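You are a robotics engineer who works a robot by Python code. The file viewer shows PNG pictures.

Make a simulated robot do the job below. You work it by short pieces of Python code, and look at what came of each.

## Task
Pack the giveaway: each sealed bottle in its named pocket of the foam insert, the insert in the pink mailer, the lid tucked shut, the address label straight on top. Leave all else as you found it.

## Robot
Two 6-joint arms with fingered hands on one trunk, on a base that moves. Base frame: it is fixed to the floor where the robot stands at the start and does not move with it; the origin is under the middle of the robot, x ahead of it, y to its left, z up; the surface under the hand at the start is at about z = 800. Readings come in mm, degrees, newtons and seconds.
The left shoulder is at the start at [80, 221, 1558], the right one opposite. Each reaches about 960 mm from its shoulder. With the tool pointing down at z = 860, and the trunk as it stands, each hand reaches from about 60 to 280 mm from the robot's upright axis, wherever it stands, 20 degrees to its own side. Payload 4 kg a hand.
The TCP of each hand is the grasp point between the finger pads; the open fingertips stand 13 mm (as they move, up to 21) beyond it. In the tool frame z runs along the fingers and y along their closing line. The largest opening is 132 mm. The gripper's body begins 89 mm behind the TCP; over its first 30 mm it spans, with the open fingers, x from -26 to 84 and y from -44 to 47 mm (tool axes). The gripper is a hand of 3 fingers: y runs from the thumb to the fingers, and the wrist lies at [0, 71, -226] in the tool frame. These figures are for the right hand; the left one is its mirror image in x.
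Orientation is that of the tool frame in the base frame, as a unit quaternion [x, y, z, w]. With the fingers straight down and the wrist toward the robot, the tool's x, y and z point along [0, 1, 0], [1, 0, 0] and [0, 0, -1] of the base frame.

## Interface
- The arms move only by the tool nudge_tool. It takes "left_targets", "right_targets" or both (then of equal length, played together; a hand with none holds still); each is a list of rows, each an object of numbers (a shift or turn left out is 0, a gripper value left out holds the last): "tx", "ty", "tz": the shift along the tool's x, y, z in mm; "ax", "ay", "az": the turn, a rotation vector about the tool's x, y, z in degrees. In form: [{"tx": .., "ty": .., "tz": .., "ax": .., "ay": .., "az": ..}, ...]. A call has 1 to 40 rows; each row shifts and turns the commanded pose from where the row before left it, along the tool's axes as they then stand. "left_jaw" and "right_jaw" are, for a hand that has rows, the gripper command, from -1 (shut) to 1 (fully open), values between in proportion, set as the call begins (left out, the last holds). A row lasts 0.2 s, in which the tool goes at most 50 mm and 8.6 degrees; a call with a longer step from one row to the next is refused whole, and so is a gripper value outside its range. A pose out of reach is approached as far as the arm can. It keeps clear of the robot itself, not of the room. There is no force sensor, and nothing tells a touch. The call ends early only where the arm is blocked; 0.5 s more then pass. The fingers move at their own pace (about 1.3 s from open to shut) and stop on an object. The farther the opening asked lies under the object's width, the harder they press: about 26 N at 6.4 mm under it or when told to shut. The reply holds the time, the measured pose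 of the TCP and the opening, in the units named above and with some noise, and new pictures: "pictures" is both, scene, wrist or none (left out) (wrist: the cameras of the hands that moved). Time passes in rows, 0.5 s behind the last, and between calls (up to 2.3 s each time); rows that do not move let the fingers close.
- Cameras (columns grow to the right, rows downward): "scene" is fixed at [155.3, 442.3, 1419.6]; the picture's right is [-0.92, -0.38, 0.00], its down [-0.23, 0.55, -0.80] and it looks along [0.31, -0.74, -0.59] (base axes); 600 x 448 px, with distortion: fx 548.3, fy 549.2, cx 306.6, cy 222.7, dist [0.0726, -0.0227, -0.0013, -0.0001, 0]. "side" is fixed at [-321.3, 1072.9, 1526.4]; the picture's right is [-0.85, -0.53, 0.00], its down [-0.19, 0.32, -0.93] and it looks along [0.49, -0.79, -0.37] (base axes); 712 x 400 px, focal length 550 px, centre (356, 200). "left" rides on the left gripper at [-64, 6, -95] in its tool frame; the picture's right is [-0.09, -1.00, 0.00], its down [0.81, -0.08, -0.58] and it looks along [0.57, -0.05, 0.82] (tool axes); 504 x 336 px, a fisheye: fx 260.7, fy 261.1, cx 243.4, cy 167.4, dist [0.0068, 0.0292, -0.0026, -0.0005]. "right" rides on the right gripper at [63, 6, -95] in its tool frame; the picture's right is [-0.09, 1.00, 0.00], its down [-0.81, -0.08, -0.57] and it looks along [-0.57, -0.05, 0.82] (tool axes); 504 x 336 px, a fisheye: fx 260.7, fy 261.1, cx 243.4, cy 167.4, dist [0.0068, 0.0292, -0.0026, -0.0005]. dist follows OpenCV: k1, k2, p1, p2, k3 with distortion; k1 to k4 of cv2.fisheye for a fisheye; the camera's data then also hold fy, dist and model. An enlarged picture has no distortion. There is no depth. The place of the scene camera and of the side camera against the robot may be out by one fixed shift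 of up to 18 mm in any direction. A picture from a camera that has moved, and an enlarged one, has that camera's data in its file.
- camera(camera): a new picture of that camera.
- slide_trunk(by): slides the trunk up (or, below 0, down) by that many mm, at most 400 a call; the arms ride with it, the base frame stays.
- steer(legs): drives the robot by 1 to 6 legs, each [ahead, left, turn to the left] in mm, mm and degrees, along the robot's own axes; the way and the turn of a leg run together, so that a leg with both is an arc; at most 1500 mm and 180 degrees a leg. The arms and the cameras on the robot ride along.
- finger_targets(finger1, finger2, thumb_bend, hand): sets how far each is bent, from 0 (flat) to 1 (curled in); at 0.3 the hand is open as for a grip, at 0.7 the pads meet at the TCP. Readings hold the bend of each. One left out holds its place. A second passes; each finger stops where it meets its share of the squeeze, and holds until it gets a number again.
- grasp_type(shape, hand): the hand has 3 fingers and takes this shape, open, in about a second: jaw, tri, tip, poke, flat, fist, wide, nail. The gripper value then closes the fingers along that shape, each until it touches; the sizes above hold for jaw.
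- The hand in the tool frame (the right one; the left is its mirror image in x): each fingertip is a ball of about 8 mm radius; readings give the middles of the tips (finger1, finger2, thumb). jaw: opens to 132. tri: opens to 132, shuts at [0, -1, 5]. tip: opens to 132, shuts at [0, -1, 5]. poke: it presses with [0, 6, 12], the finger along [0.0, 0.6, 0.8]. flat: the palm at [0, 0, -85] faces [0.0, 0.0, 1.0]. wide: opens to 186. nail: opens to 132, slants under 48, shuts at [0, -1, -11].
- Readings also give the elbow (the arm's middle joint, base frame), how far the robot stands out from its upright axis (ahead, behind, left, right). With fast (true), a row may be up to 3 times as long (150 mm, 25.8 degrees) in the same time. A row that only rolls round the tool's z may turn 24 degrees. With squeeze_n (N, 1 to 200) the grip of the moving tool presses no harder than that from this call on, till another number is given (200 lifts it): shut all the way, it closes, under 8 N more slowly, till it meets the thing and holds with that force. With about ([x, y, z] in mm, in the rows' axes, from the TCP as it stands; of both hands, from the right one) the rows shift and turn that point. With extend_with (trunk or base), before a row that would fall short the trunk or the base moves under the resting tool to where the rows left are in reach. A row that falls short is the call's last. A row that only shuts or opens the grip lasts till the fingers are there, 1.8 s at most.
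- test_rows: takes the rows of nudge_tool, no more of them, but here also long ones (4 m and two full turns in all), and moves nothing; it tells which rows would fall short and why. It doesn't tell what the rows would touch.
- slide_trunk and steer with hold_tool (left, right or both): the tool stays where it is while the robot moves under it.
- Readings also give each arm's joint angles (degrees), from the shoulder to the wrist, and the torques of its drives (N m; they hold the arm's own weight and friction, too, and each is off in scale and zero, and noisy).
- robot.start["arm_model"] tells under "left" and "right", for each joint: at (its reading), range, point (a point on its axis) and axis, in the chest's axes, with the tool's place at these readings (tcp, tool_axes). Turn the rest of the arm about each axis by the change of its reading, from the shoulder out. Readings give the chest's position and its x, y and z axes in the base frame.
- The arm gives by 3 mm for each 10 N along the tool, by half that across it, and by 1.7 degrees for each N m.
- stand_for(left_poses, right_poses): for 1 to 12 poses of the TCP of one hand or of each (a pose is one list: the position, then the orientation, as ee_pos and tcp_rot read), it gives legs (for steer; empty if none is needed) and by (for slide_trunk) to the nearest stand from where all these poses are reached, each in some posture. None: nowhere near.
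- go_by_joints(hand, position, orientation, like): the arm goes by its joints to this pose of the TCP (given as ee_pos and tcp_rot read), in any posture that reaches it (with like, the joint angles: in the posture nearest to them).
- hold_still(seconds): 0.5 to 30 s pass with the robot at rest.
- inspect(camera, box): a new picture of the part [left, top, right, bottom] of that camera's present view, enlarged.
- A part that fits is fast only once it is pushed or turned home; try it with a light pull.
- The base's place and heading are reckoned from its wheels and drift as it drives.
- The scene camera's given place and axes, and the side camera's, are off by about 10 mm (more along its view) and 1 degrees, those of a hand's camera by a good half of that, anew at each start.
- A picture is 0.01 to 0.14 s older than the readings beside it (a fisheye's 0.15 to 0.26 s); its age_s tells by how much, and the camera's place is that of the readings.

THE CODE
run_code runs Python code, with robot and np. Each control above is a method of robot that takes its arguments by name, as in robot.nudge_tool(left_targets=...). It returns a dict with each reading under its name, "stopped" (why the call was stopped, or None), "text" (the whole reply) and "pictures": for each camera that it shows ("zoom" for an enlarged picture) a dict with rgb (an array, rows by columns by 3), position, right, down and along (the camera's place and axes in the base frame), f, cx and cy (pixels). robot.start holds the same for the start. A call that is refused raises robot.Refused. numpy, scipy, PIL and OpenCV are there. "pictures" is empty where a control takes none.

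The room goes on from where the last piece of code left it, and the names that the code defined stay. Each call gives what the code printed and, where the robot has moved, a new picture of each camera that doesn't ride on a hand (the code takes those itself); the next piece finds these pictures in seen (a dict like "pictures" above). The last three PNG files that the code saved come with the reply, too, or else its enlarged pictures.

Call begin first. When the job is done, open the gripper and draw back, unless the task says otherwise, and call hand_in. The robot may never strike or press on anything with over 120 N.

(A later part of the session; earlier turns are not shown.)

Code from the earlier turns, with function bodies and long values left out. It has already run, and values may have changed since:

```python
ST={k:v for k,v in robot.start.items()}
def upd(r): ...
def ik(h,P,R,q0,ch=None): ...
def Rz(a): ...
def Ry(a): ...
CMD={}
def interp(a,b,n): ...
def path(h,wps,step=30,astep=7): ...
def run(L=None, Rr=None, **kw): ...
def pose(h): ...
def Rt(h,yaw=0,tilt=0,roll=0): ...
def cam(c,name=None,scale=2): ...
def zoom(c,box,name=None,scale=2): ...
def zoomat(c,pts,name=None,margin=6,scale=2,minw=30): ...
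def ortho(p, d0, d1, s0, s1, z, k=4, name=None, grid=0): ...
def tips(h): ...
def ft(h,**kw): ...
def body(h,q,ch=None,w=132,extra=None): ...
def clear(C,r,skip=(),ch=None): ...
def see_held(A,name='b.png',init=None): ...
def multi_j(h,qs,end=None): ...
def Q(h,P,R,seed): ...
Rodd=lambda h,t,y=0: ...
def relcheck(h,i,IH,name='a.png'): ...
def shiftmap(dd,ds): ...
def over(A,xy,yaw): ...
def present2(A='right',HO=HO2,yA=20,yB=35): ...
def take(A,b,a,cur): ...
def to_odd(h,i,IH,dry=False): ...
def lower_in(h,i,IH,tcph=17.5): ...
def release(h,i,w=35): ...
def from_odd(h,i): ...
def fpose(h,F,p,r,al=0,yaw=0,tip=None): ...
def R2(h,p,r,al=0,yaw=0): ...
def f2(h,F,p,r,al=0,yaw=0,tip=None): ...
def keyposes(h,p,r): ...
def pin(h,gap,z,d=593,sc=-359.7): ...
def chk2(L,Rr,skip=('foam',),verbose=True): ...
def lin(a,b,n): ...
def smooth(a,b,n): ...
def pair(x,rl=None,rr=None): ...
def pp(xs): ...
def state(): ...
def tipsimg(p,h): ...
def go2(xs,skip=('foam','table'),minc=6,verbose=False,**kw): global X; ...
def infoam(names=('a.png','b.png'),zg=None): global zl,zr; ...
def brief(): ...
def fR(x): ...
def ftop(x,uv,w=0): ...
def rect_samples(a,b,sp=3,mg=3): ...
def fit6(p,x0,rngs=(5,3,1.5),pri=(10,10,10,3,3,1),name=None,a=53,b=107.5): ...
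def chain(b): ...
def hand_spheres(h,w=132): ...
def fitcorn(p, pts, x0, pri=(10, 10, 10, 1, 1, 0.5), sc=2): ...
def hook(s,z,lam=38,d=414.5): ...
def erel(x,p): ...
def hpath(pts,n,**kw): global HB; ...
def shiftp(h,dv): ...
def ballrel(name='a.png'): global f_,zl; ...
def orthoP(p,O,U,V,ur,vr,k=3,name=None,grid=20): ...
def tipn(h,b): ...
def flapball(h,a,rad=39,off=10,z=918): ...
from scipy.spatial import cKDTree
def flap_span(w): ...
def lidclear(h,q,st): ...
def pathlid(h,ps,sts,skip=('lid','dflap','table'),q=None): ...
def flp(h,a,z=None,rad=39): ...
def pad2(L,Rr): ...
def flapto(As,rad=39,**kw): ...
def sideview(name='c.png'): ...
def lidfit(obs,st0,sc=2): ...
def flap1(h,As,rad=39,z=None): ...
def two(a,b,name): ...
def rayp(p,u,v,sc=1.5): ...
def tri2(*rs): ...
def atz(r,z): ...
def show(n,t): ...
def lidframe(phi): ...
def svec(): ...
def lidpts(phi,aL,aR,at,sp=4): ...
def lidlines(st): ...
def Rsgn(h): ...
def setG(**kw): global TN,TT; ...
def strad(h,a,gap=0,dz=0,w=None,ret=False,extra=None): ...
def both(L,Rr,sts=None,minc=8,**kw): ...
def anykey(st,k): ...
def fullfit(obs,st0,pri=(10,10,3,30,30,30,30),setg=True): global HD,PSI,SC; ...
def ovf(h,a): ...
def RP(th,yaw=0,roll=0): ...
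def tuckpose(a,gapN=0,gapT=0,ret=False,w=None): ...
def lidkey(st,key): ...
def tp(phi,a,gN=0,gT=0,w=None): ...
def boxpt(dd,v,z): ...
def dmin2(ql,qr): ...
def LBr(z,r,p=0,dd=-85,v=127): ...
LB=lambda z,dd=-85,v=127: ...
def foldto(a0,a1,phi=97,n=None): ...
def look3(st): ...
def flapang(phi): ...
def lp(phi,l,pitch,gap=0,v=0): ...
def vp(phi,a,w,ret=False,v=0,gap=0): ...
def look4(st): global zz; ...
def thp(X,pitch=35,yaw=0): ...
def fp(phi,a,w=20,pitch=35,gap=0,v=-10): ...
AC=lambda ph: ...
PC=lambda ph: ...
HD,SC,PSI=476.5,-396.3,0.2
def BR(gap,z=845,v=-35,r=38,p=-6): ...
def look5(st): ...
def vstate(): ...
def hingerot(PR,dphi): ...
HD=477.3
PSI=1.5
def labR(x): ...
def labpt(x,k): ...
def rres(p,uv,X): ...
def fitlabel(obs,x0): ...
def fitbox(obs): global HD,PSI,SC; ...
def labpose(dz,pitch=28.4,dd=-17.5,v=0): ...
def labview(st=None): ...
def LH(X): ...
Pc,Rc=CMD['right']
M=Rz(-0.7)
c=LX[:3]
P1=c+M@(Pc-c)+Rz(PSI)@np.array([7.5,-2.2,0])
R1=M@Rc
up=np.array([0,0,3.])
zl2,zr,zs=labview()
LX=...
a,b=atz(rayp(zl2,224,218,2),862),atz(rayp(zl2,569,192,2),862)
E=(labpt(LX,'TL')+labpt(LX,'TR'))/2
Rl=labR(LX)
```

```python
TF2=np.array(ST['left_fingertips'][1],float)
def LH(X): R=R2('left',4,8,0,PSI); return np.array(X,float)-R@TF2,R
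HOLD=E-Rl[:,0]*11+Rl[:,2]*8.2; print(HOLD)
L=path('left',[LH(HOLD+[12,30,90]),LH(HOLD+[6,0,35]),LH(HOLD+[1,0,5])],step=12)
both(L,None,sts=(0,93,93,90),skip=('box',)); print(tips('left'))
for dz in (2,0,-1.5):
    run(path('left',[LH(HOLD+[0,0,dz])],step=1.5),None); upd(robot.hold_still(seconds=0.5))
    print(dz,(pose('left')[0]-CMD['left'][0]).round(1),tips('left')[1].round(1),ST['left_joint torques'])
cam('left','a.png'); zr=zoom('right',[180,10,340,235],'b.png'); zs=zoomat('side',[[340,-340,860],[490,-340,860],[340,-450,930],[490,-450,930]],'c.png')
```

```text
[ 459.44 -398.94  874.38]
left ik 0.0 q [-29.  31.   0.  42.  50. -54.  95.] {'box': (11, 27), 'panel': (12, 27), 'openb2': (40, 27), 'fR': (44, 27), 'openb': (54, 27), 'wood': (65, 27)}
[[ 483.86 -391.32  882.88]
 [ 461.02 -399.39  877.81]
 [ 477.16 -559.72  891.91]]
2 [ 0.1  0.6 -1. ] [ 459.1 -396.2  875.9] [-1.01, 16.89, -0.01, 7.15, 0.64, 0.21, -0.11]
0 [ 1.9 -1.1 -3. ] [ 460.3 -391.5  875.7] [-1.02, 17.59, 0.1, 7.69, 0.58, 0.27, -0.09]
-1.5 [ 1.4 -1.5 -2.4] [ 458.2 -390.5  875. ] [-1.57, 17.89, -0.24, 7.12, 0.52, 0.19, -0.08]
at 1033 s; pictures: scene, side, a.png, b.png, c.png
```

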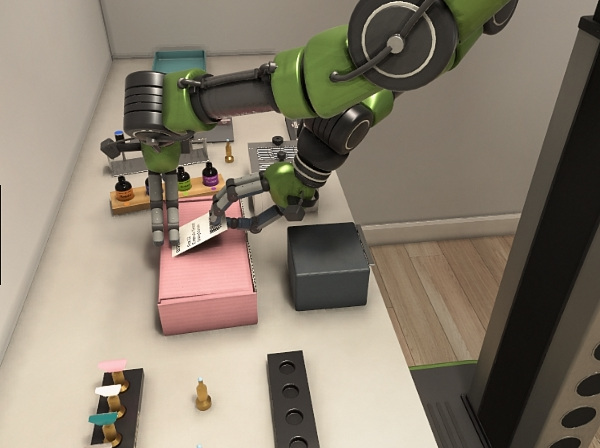

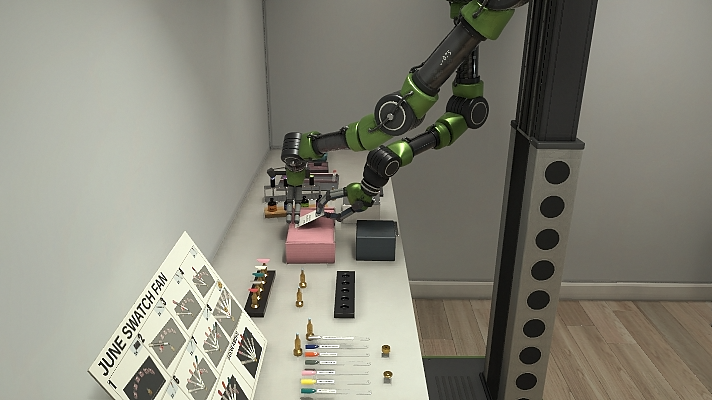

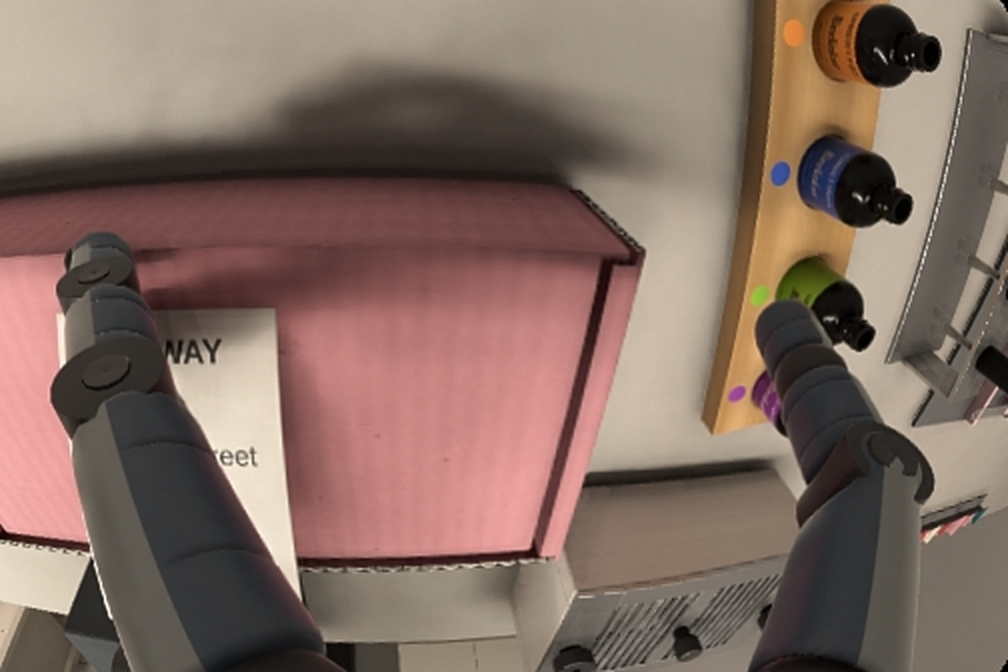

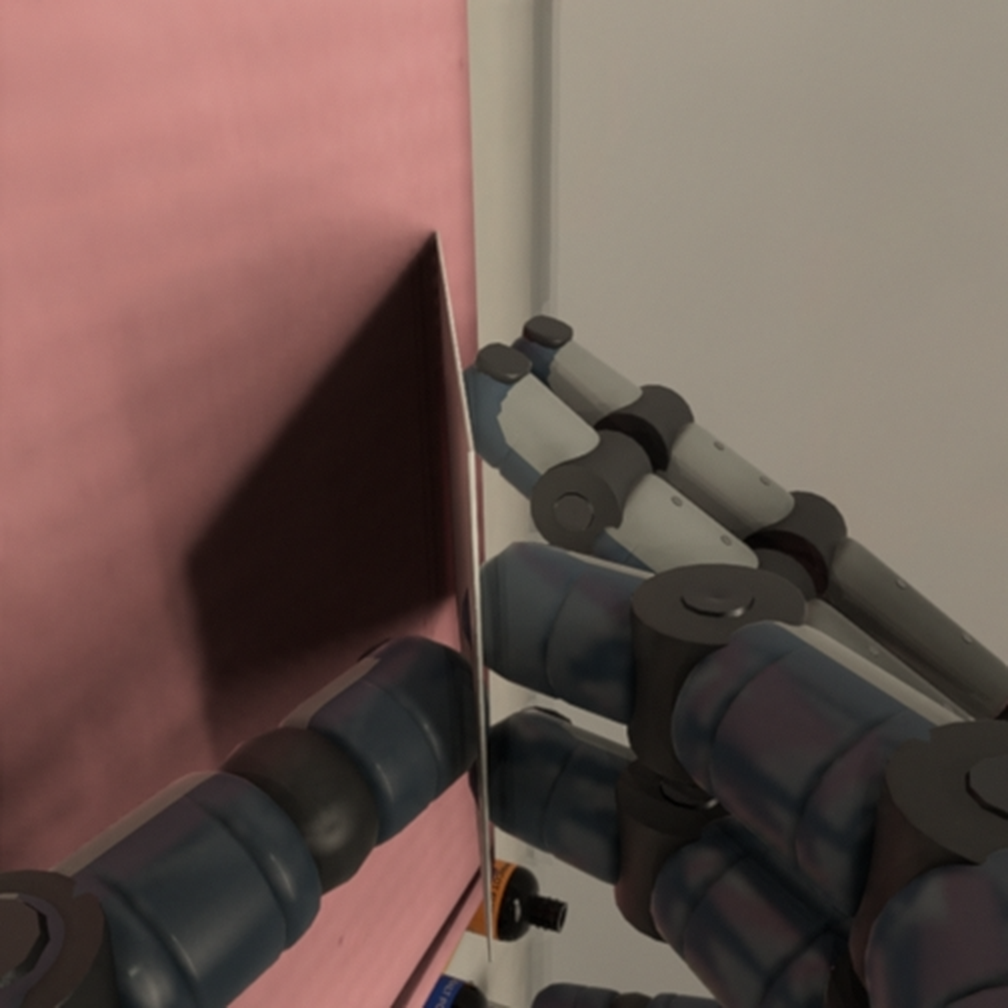

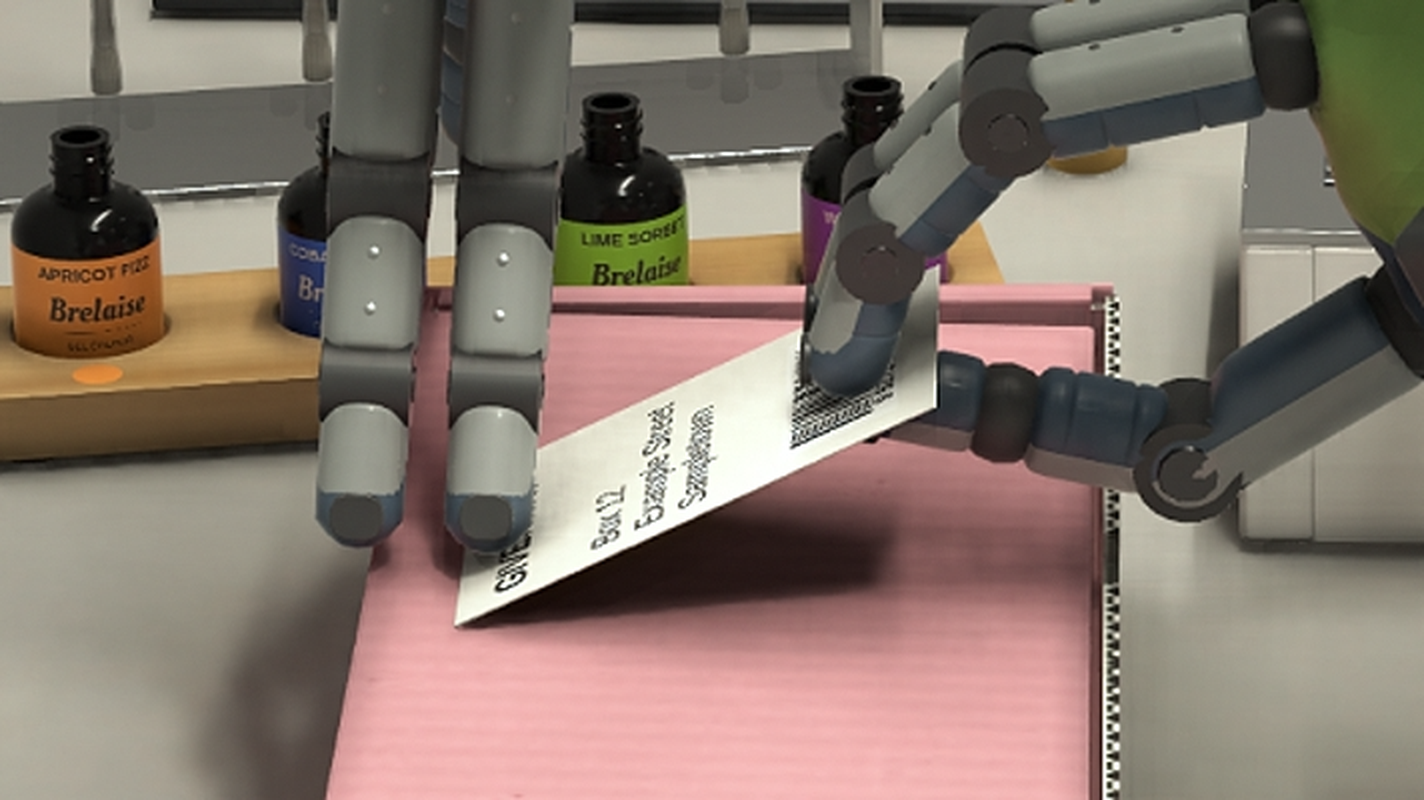

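```python
print(ST['left_bend'],ST['left_fingertips'])
ft('right',finger1=0.58,finger2=0.58); upd(robot.hold_still(seconds=1.0)); state()
zr=zoom('right',[180,10,340,235],'b.png'); zs=zoomat('side',[[340,-340,860],[490,-340,860],[340,-450,930],[490,-450,930]],'c.png'); cam('left','a.png')
```

```text
[0.05, 0.03, 0.33] [[-11.7, 98.0, -9.0], [13.1, 100.6, -10.2], [0.3, -69.8, 4.6]]
{'finger1': 0.58, 'finger2': 0.58} [0.65, 0.65, 0.7] [[11.8, 15.6, 4.6], [-12.5, 15.2, 5.5], [0.1, -4.8, 3.9]]
left [0.05, 0.03, 0.33] [[483.1, -392.4, 875.8], [458.2, -390.5, 875.0], [476.8, -560.8, 884.4]] tq [-1.41, 17.79, 0.02, 7.03, 0.56, 0.22, 0.01]
right [0.62, 0.62, 0.7] [[398.8, -391.1, 915.2], [400.3, -415.3, 915.0], [387.9, -404.1, 892.6]] tq [1.05, 5.48, 0.48, 7.82, -0.54, 0.64, -0.11]
at 1035 s; pictures: scene, side, b.png, c.png, a.png
```

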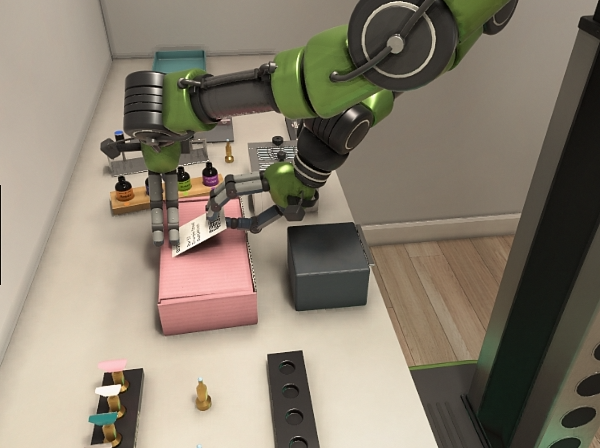

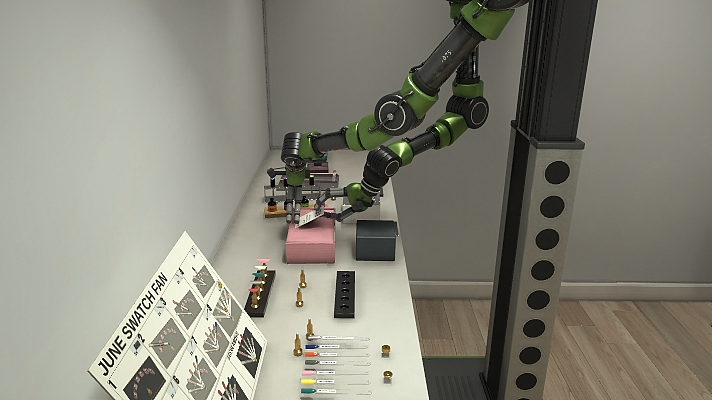

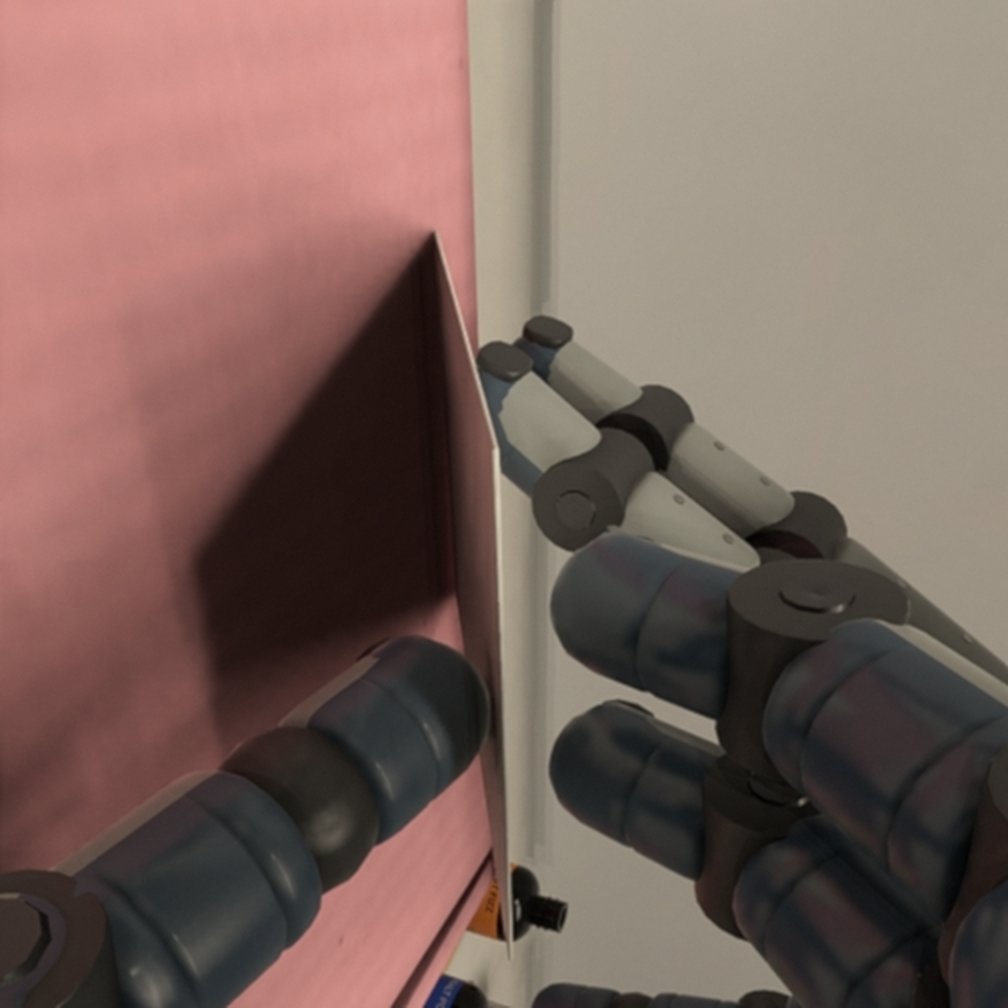

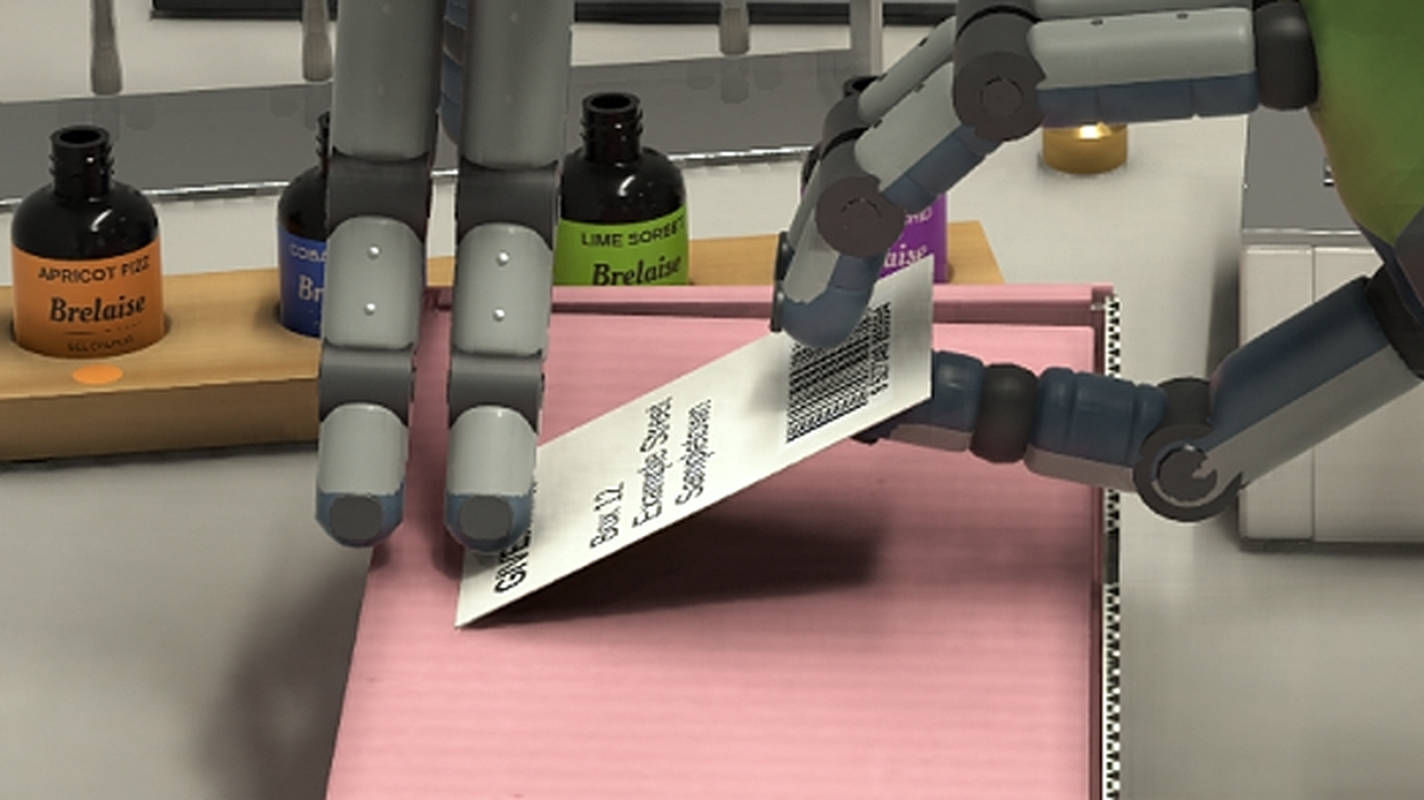

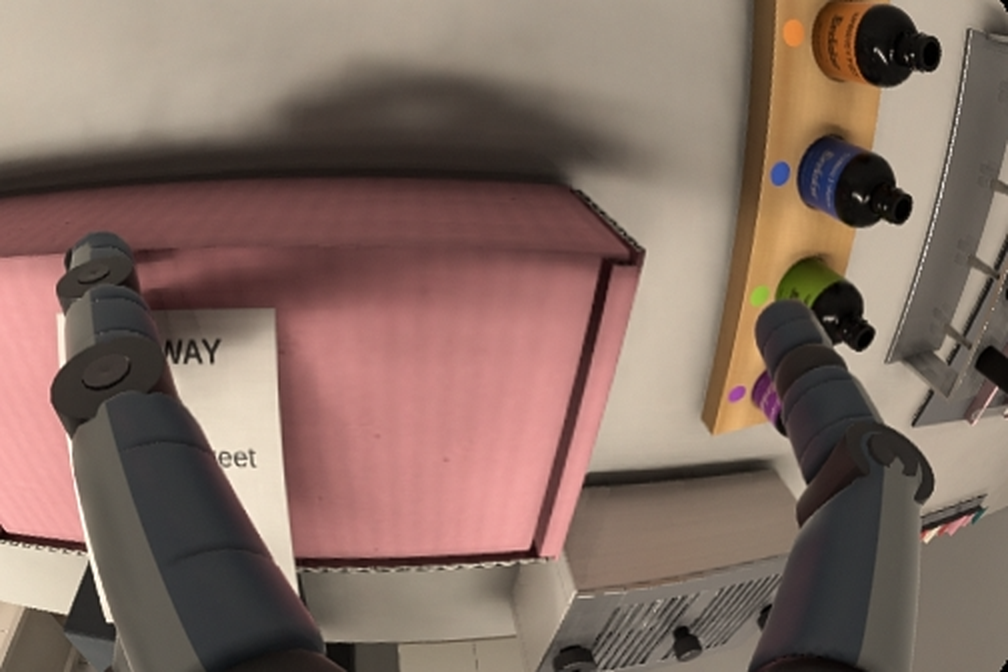

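```python
Pc,Rc=CMD['right']; PL,RL=CMD['left']; Q=Rz(PSI)
seq=[((-5,-1),-0.4),((-11,-3.5),-1.1),((-14,-5),-1.5),((-19,-7),-2.1),((-23.5,-8.5),-2.8),((-28,-8.5),-4.0),((-34,-8),-4.3)]
q=np.array(ST['right_joint angles'],float); wall=np.array([boxpt(dd,v,860) for dd in(-131,-134) for v in np.arange(-40,40,2.)])
for (a,b),c in seq:
    q,e=ik('right',Pc+Q@np.array([a,0,b]),Rc,q); C,r=body('right',q)
    print(a,b,round(min(lidclear('right',q,(0,93,93,90)).values()),1),round((cKDTree(wall).query(C)[0]-r).min(),1),{k:round(v) for k,v in clear(C,r,skip=('lid','dflap','table','foam','box')).items() if v<20})
```

```text
-5 -1 6.3 6.9 {'printer': 12}
-11 -3.5 4.0 5.2 {'printer': 6}
-14 -5 3.4 3.7 {'printer': 2}
-19 -7 1.5 3.1 {'printer': -2}
-23.5 -8.5 0.5 1.6 {'printer': -6}
-28 -8.5 2.5 1.9 {'printer': -6}
-34 -8 6.9 5.0 {'printer': -10}
at 1035 s; pictures: none, as the robot has not moved
```

```python
TT2=np.array(ST['right_fingertips'][2],float); T0=Pc+Rc@TT2
seq=[((-5,-1),3,-0.4),((-11,-3.5),8,-1.1),((-14,-6),11,-1.5),((-19,-8.5),15,-2.2),((-24,-11),18,-3.0),((-28,-12),20,-4.0),((-34,-11),21,-4.3)]
Rr=[];Lw=[];q=np.array(ST['right_joint angles'],float); ok=True
for (a,b),dp,c in seq:
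    R=Q@Ry(dp)@Q.T@Rc; P=T0+Q@np.array([a,0,b])-R@TT2; Rr.append((P,R)); Lw.append((PL+np.array([0,0,c]),RL))
    q,e=ik('right',P,R,q); C,r=body('right',q); lc=min(lidclear('right',q,(0,93,93,90)).values()); wc=(cKDTree(wall).query(C)[0]-r).min(); pc=clear(C,r,skip=('lid','dflap','table','foam','box'))['printer']
    print(a,b,round(np.degrees(np.arctan2(R[0,2],-R[2,2]))),round(lc,1),round(wc,1),round(pc)); ok&=min(lc,wc,pc)>3
if ok:
    def dens2(ws,start):
        out=[];a=start
        for b in ws: out+=interp(a,b,3); a=b
        return out
    Rr2,L2=dens2(Rr[:3],CMD['right']),dens2(Lw[:3],CMD['left'])
    both(L2,Rr2,skip=('box',),minc=3); state()
    zr=zoom('right',[150,10,340,235],'b.png'); zs=zoomat('side',[[340,-340,860],[490,-340,860],[340,-450,930],[490,-450,930]],'c.png'); cam('left','a.png')
```

```text
-5 -1 63 7.8 9.1 14
-11 -3.5 58 7.5 9.4 14
-14 -6 55 6.0 8.4 13
-19 -8.5 51 4.9 6.3 10
-24 -11 48 5.1 5.0 8
-28 -12 46 6.1 6.0 6
-34 -11 45 9.0 9.0 1
at 1035 s; pictures: none, as the robot has not moved
```

```python
def dens2(ws,start):
    out=[];a=start
    for b in ws: out+=interp(a,b,3); a=b
    return out
R=Q@Ry(23)@Q.T@Rc; Rr[-1]=(T0+Q@np.array([-32,0,-10])-R@TT2,R)
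Rr2,L2=dens2(Rr[:3],CMD['right']),dens2(Lw[:3],CMD['left'])
both(L2,Rr2,skip=('box',),minc=3); state()
zr=zoom('right',[150,10,340,235],'b.png'); zs=zoomat('side',[[340,-340,860],[490,-340,860],[340,-450,930],[490,-450,930]],'c.png'); cam('left','a.png')
```

```text
left [0.05, 0.03, 0.33] [[480.8, -391.9, 874.7], [455.9, -390.1, 873.9], [474.5, -560.3, 883.3]] tq [-1.13, 17.97, 0.07, 7.2, 0.53, 0.21, -0.06]
right [0.57, 0.57, 0.7] [[397.3, -390.5, 913.3], [397.5, -413.9, 914.4], [376.2, -403.6, 887.0]] tq [1.28, 5.28, 0.43, 7.83, -0.32, 0.42, -0.2]
at 1038 s; pictures: scene, side, b.png, c.png, a.png
```

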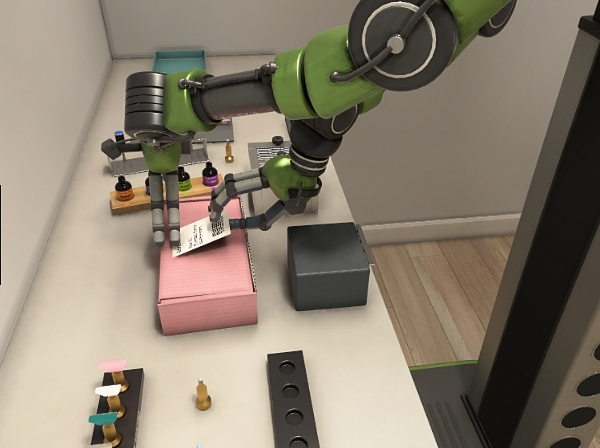

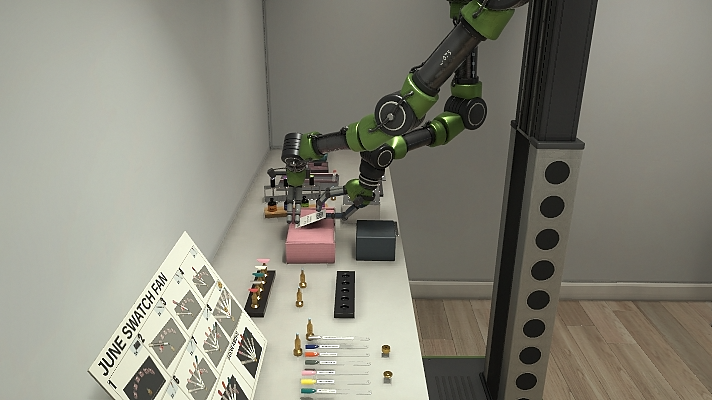

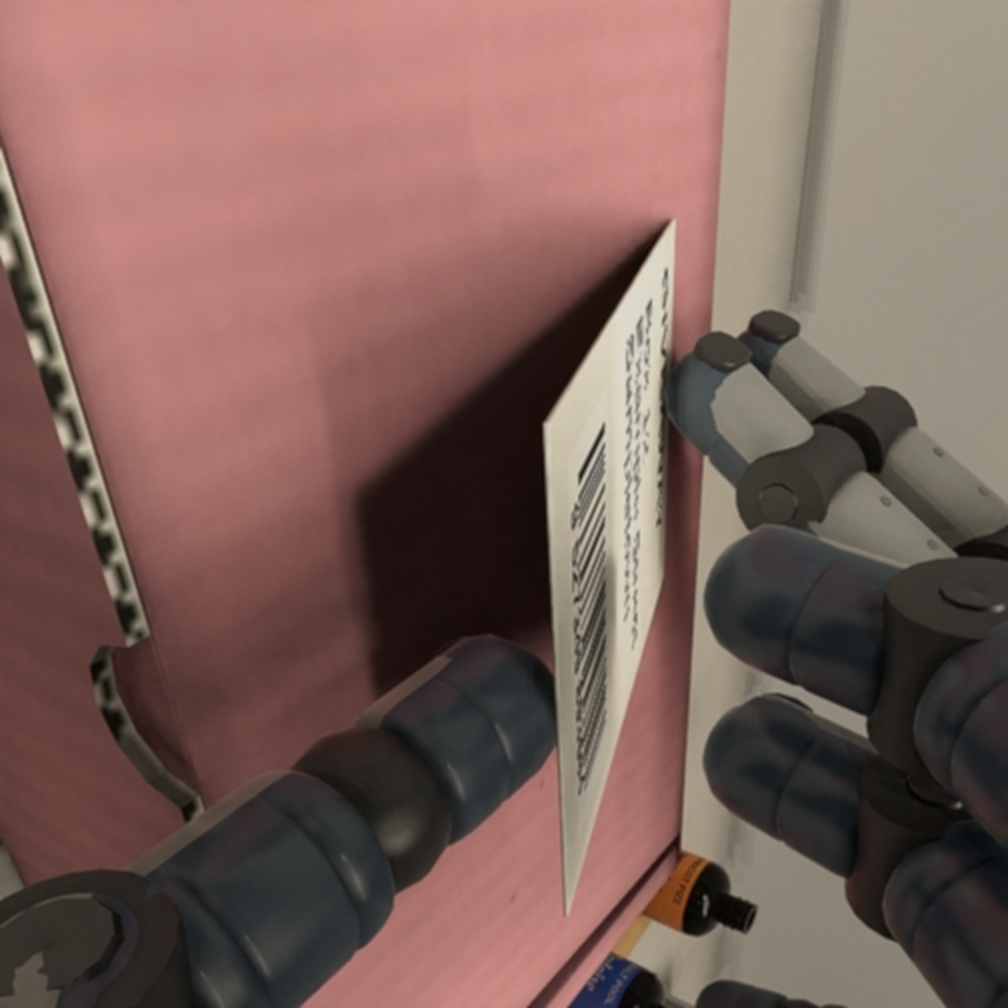

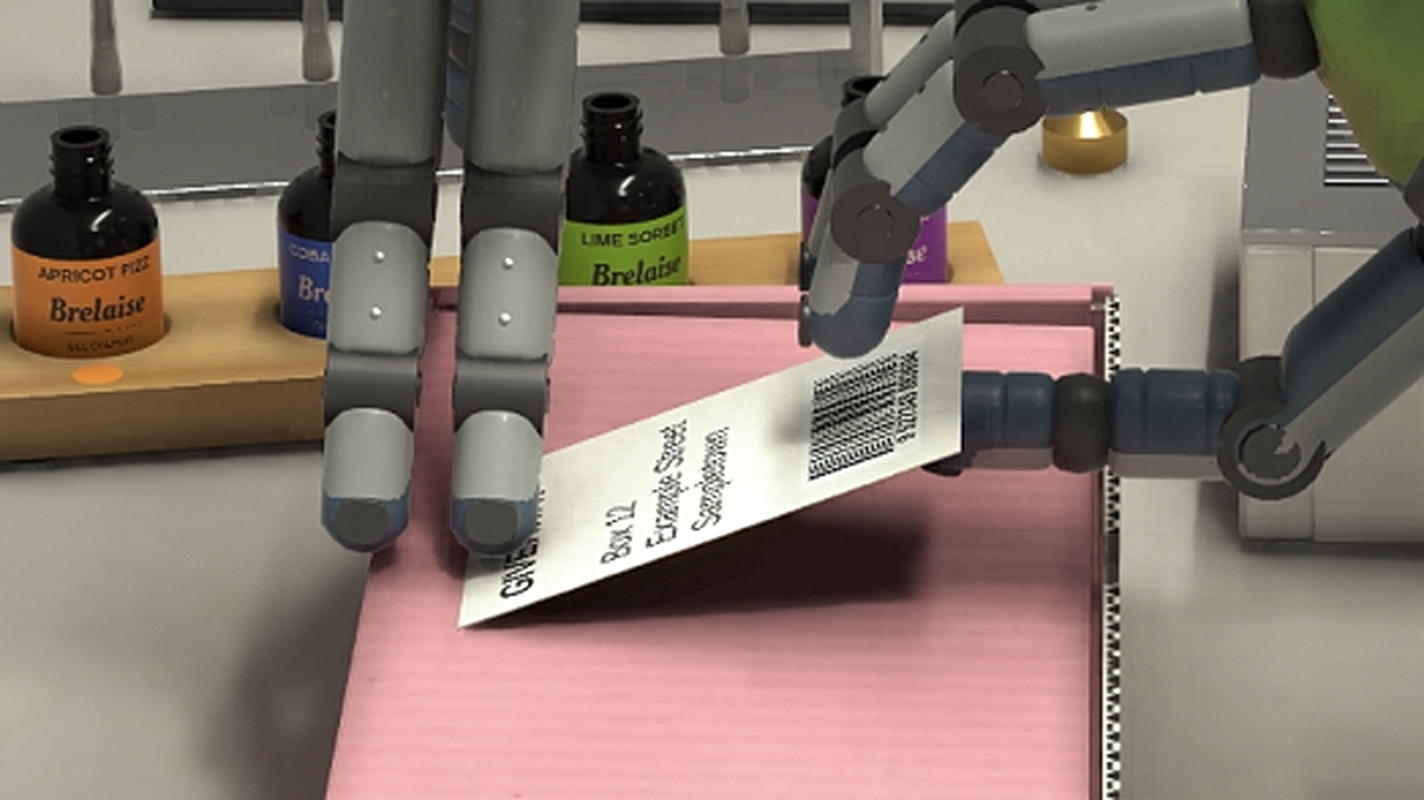

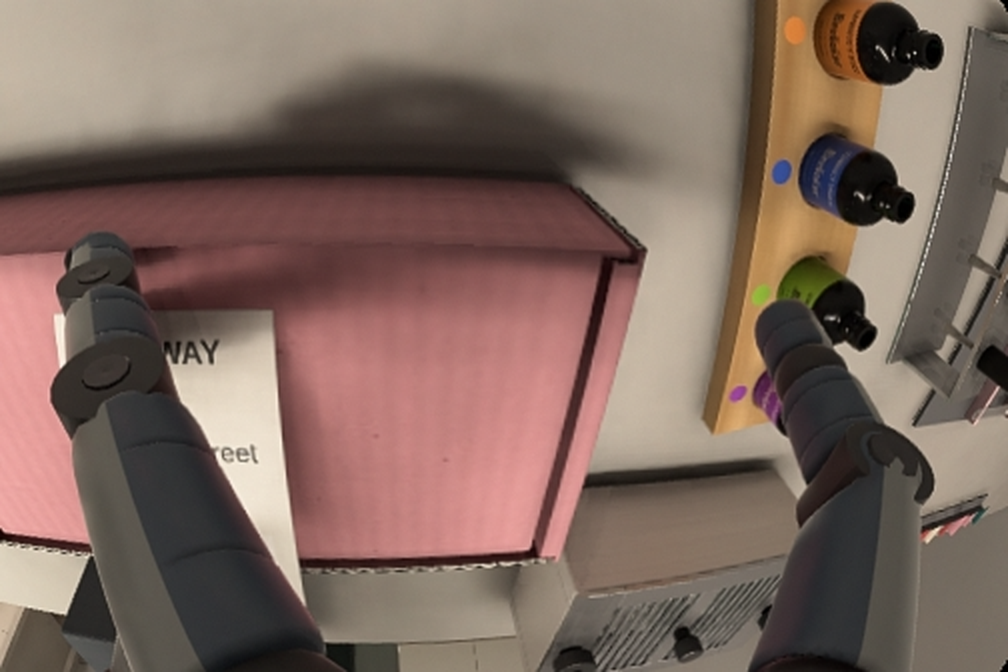

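```python
Rr2,L2=dens2(Rr[3:],CMD['right']),dens2(Lw[3:],CMD['left'])
both(L2,Rr2,skip=('box',),minc=2); state()
zr=zoom('right',[150,10,380,235],'b.png'); zs=zoomat('side',[[340,-340,860],[490,-340,860],[340,-450,930],[490,-450,930]],'c.png'); cam('left','a.png')
```

```text
left [0.05, 0.03, 0.33] [[484.1, -392.7, 873.2], [459.2, -390.9, 872.4], [477.4, -561.1, 882.0]] tq [-1.35, 17.98, 0.22, 7.13, 0.5, 0.23, -0.04]
right [0.57, 0.57, 0.7] [[383.2, -392.5, 904.0], [383.8, -415.9, 905.2], [357.0, -405.9, 883.0]] tq [0.96, 6.88, 0.65, 7.51, -0.22, 0.46, -0.1]
at 1041 s; pictures: scene, side, b.png, c.png, a.png
```

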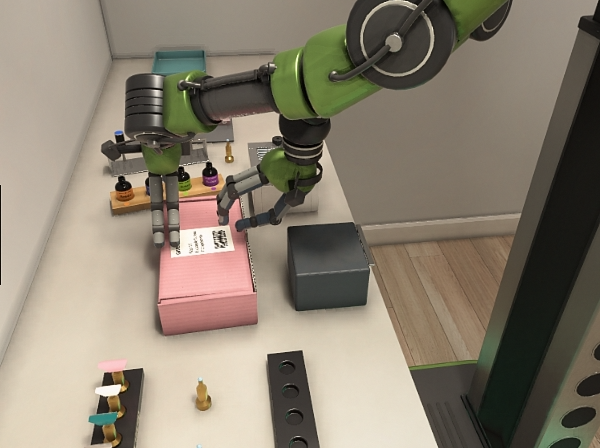

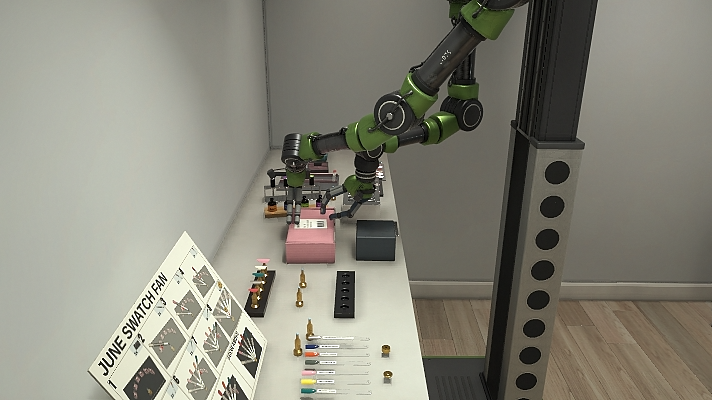

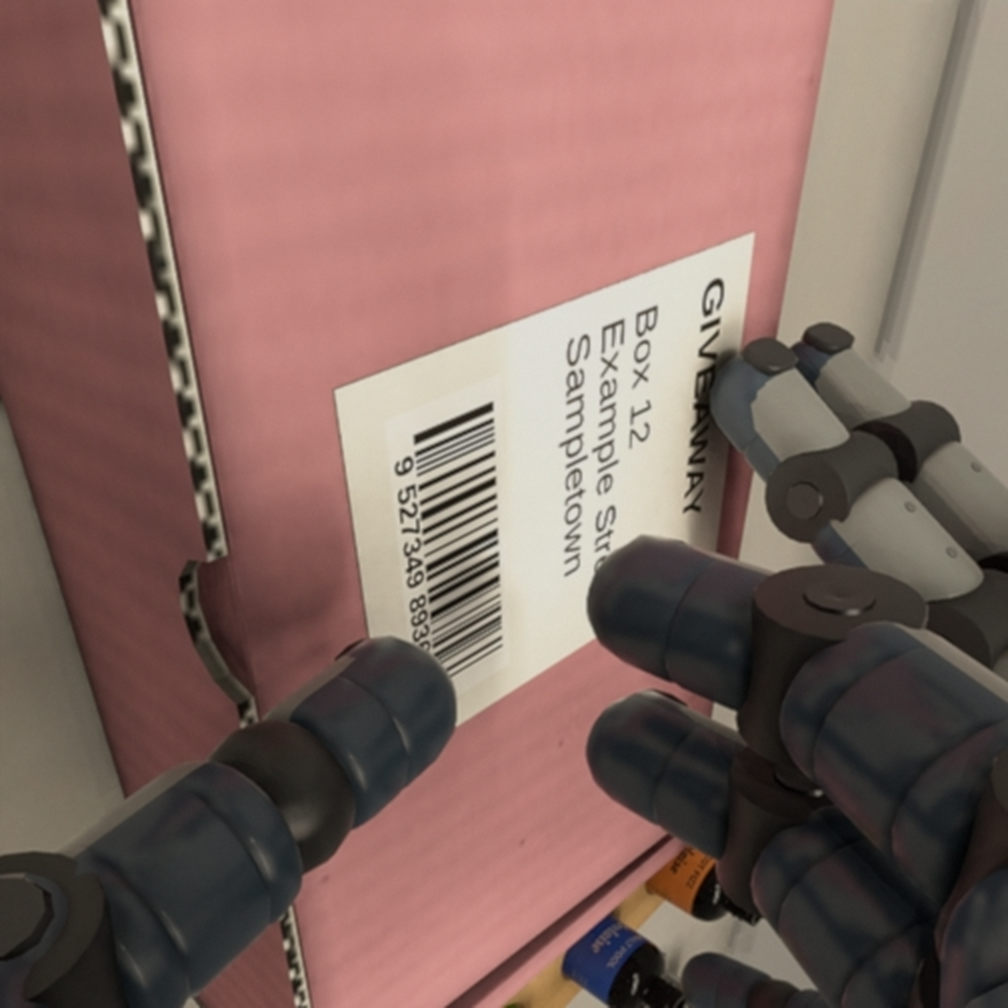

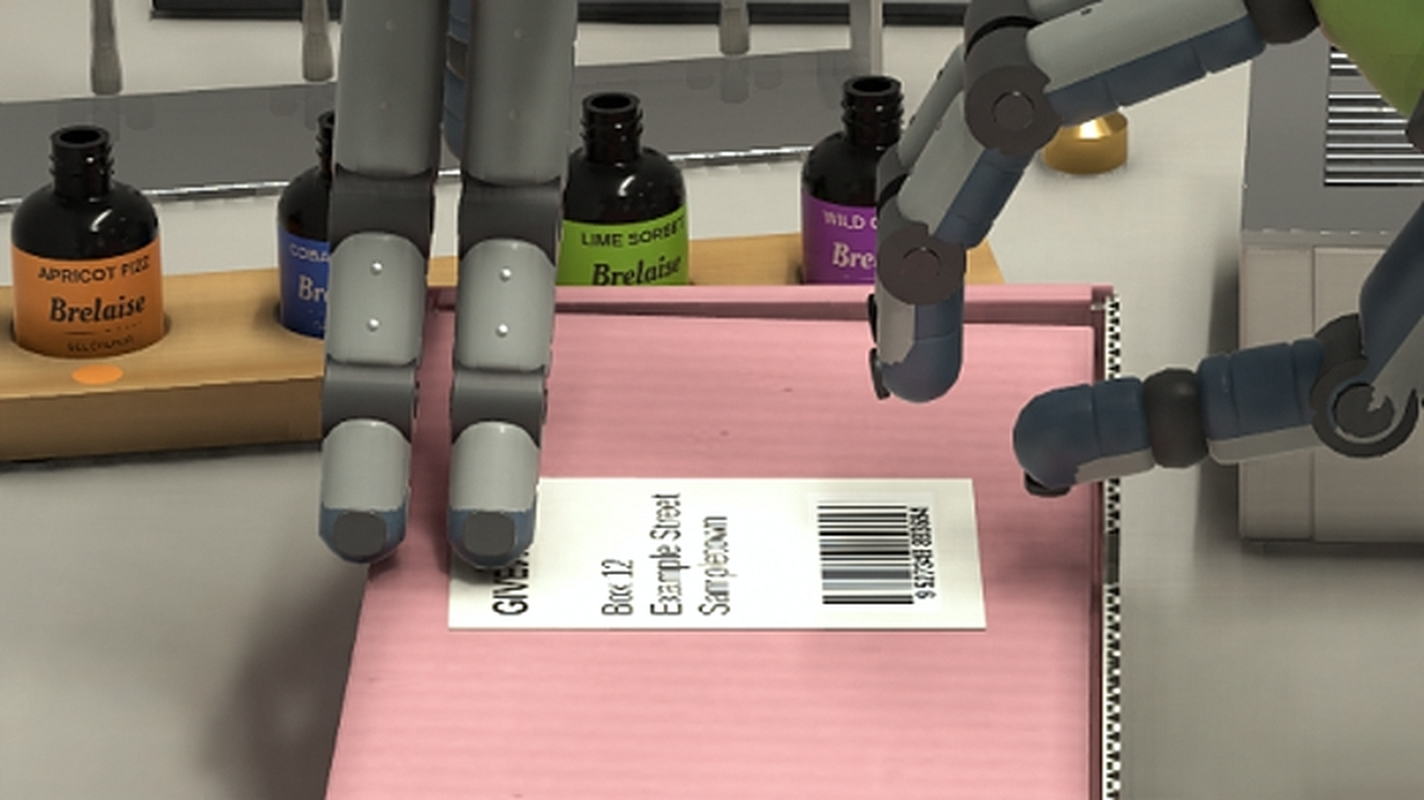

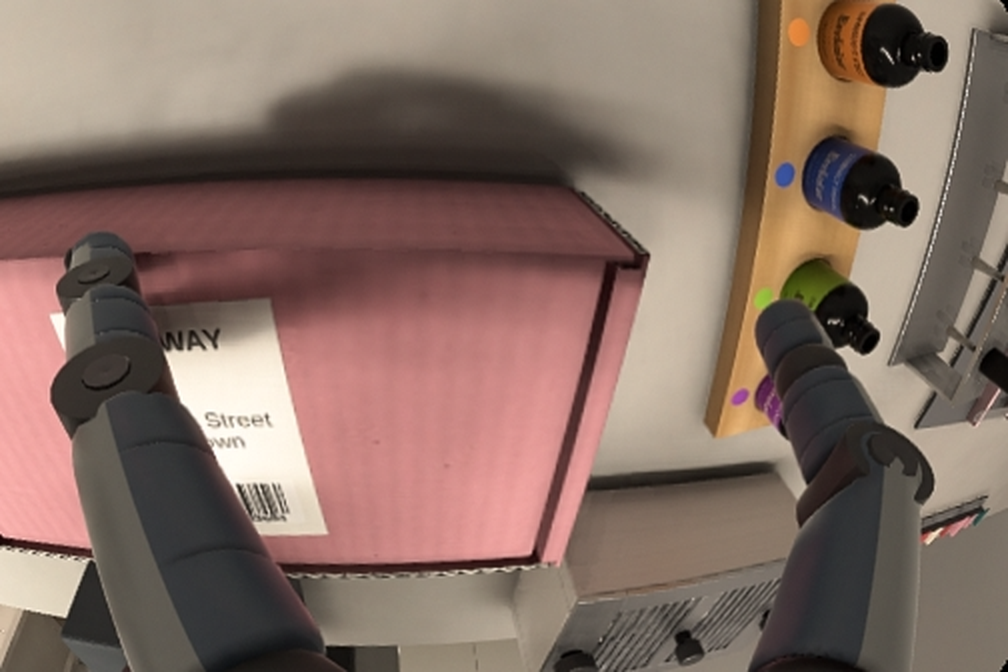

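```python
PL,RL=CMD['left']; Pc,Rc=CMD['right']
both(path('left',[(PL+np.array([0,0,25]),RL)],step=4),path('right',[(Pc+np.array([0,0,30]),Rc)],step=5),skip=('box',),minc=2)
OVL=(np.array([430,-320,1010.]),R2('left',15,20))
both(path('left',[OVL],step=20),path('right',[(np.array([330,-450,990.]),RP(45,0))],step=15),skip=('box',))
cam('left','b.png')
zl=zoomat('left',[boxpt(5,130,860),boxpt(5,-130,860),boxpt(-135,130,860),boxpt(-135,-130,860)],margin=4)
im=ortho(zl,335,500,-540,-260,860.5,k=4,name='a.png')
```

```text
at 1047 s; pictures: scene, side, b.png, a.png
```

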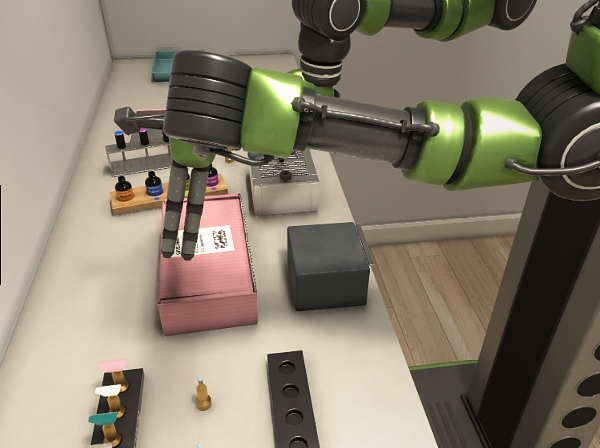

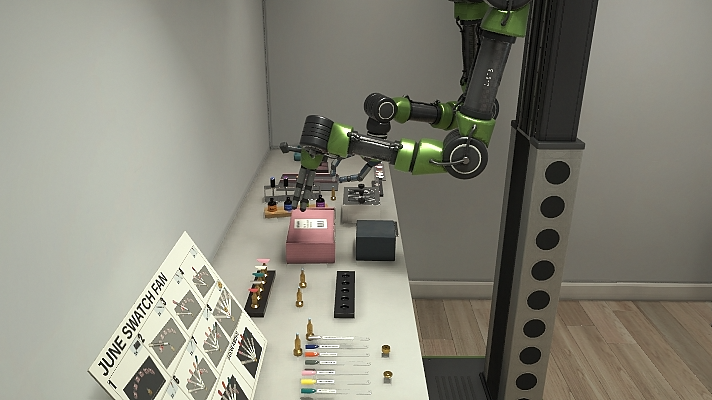

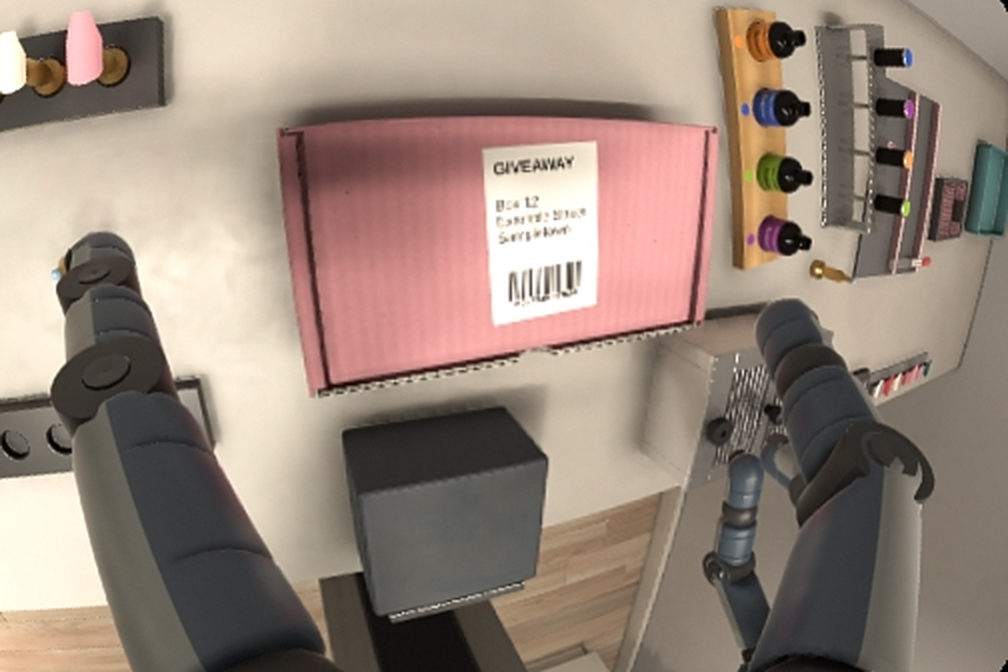

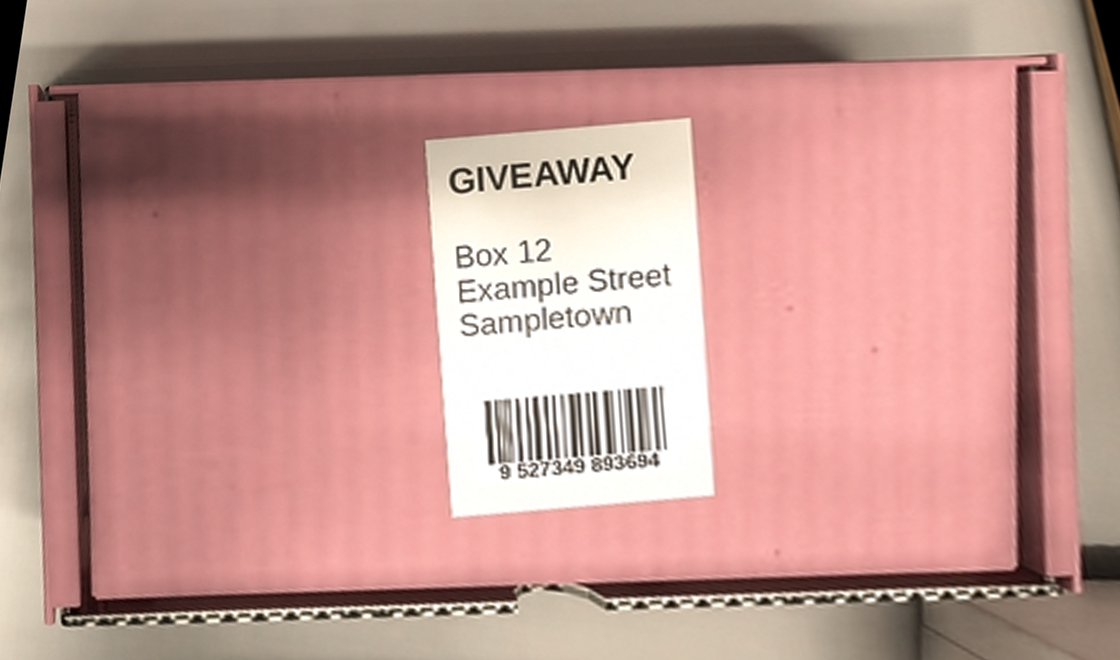

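```python
ft('right',finger1=0.45,finger2=0.45,thumb_bend=0.45); upd(robot.hold_still(seconds=1.5)); print(ST['right_bend'],ST['right_fingertips'])
both(path('left',[(np.array([440,-235,1030.]),R2('left',15,25))],step=20),None,skip=('box',))
RT2=np.array(ST['right_fingertips'][1],float)
def RH(X): R=R2('right',5,30,0,PSI); return np.array(X,float)-R@RT2,R
N0=np.array([384,-447,874.])
Pe,Re=RH(N0+[0,0,80]); q,e=ik('right',Pe,Re,[-10,0,0,80,-80,-90,-70]); print(e,q.round(),ST['right_joint angles'])
Rr=path('right',[(np.array([370,-420,1000.]),Rt('right',0,0) if False else R2('right',35,12,0,0)),RH(N0+[0,-3,70]),RH(N0)],step=20)
both(None,Rr,sts=(0,93,93,90),skip=('box',),dry=True)
```

```text
{'finger1': 0.45, 'finger2': 0.45, 'thumb_bend': 0.45} [0.5, 0.5, 0.68] [[12.1, 40.9, 5.5], [-12.0, 41.2, 6.7], [0.3, -14.5, 4.5]]
[0.45, 0.45, 0.58] [[12.2, 48.3, 5.5], [-12.6, 50.3, 5.2], [0.2, -33.4, 6.1]]
1.1570161308581226e-12 [   2.    3.    0.   89. -110.   93.  -93.] [-25.8, -17.9, 0.0, 119.6, -2.1, -97.4, 25.2]
right ik 0.0 q [  2.   6.   0.  73.  70. -88.  74.] {'box': (3, 23), 'panel': (5, 23), 'tuck': (24, 23), 'fR': (51, 23), 'dust': (74, 23), 'printer': (74, 1)}
dry ok 74 72
at 1052 s; pictures: scene, side
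```

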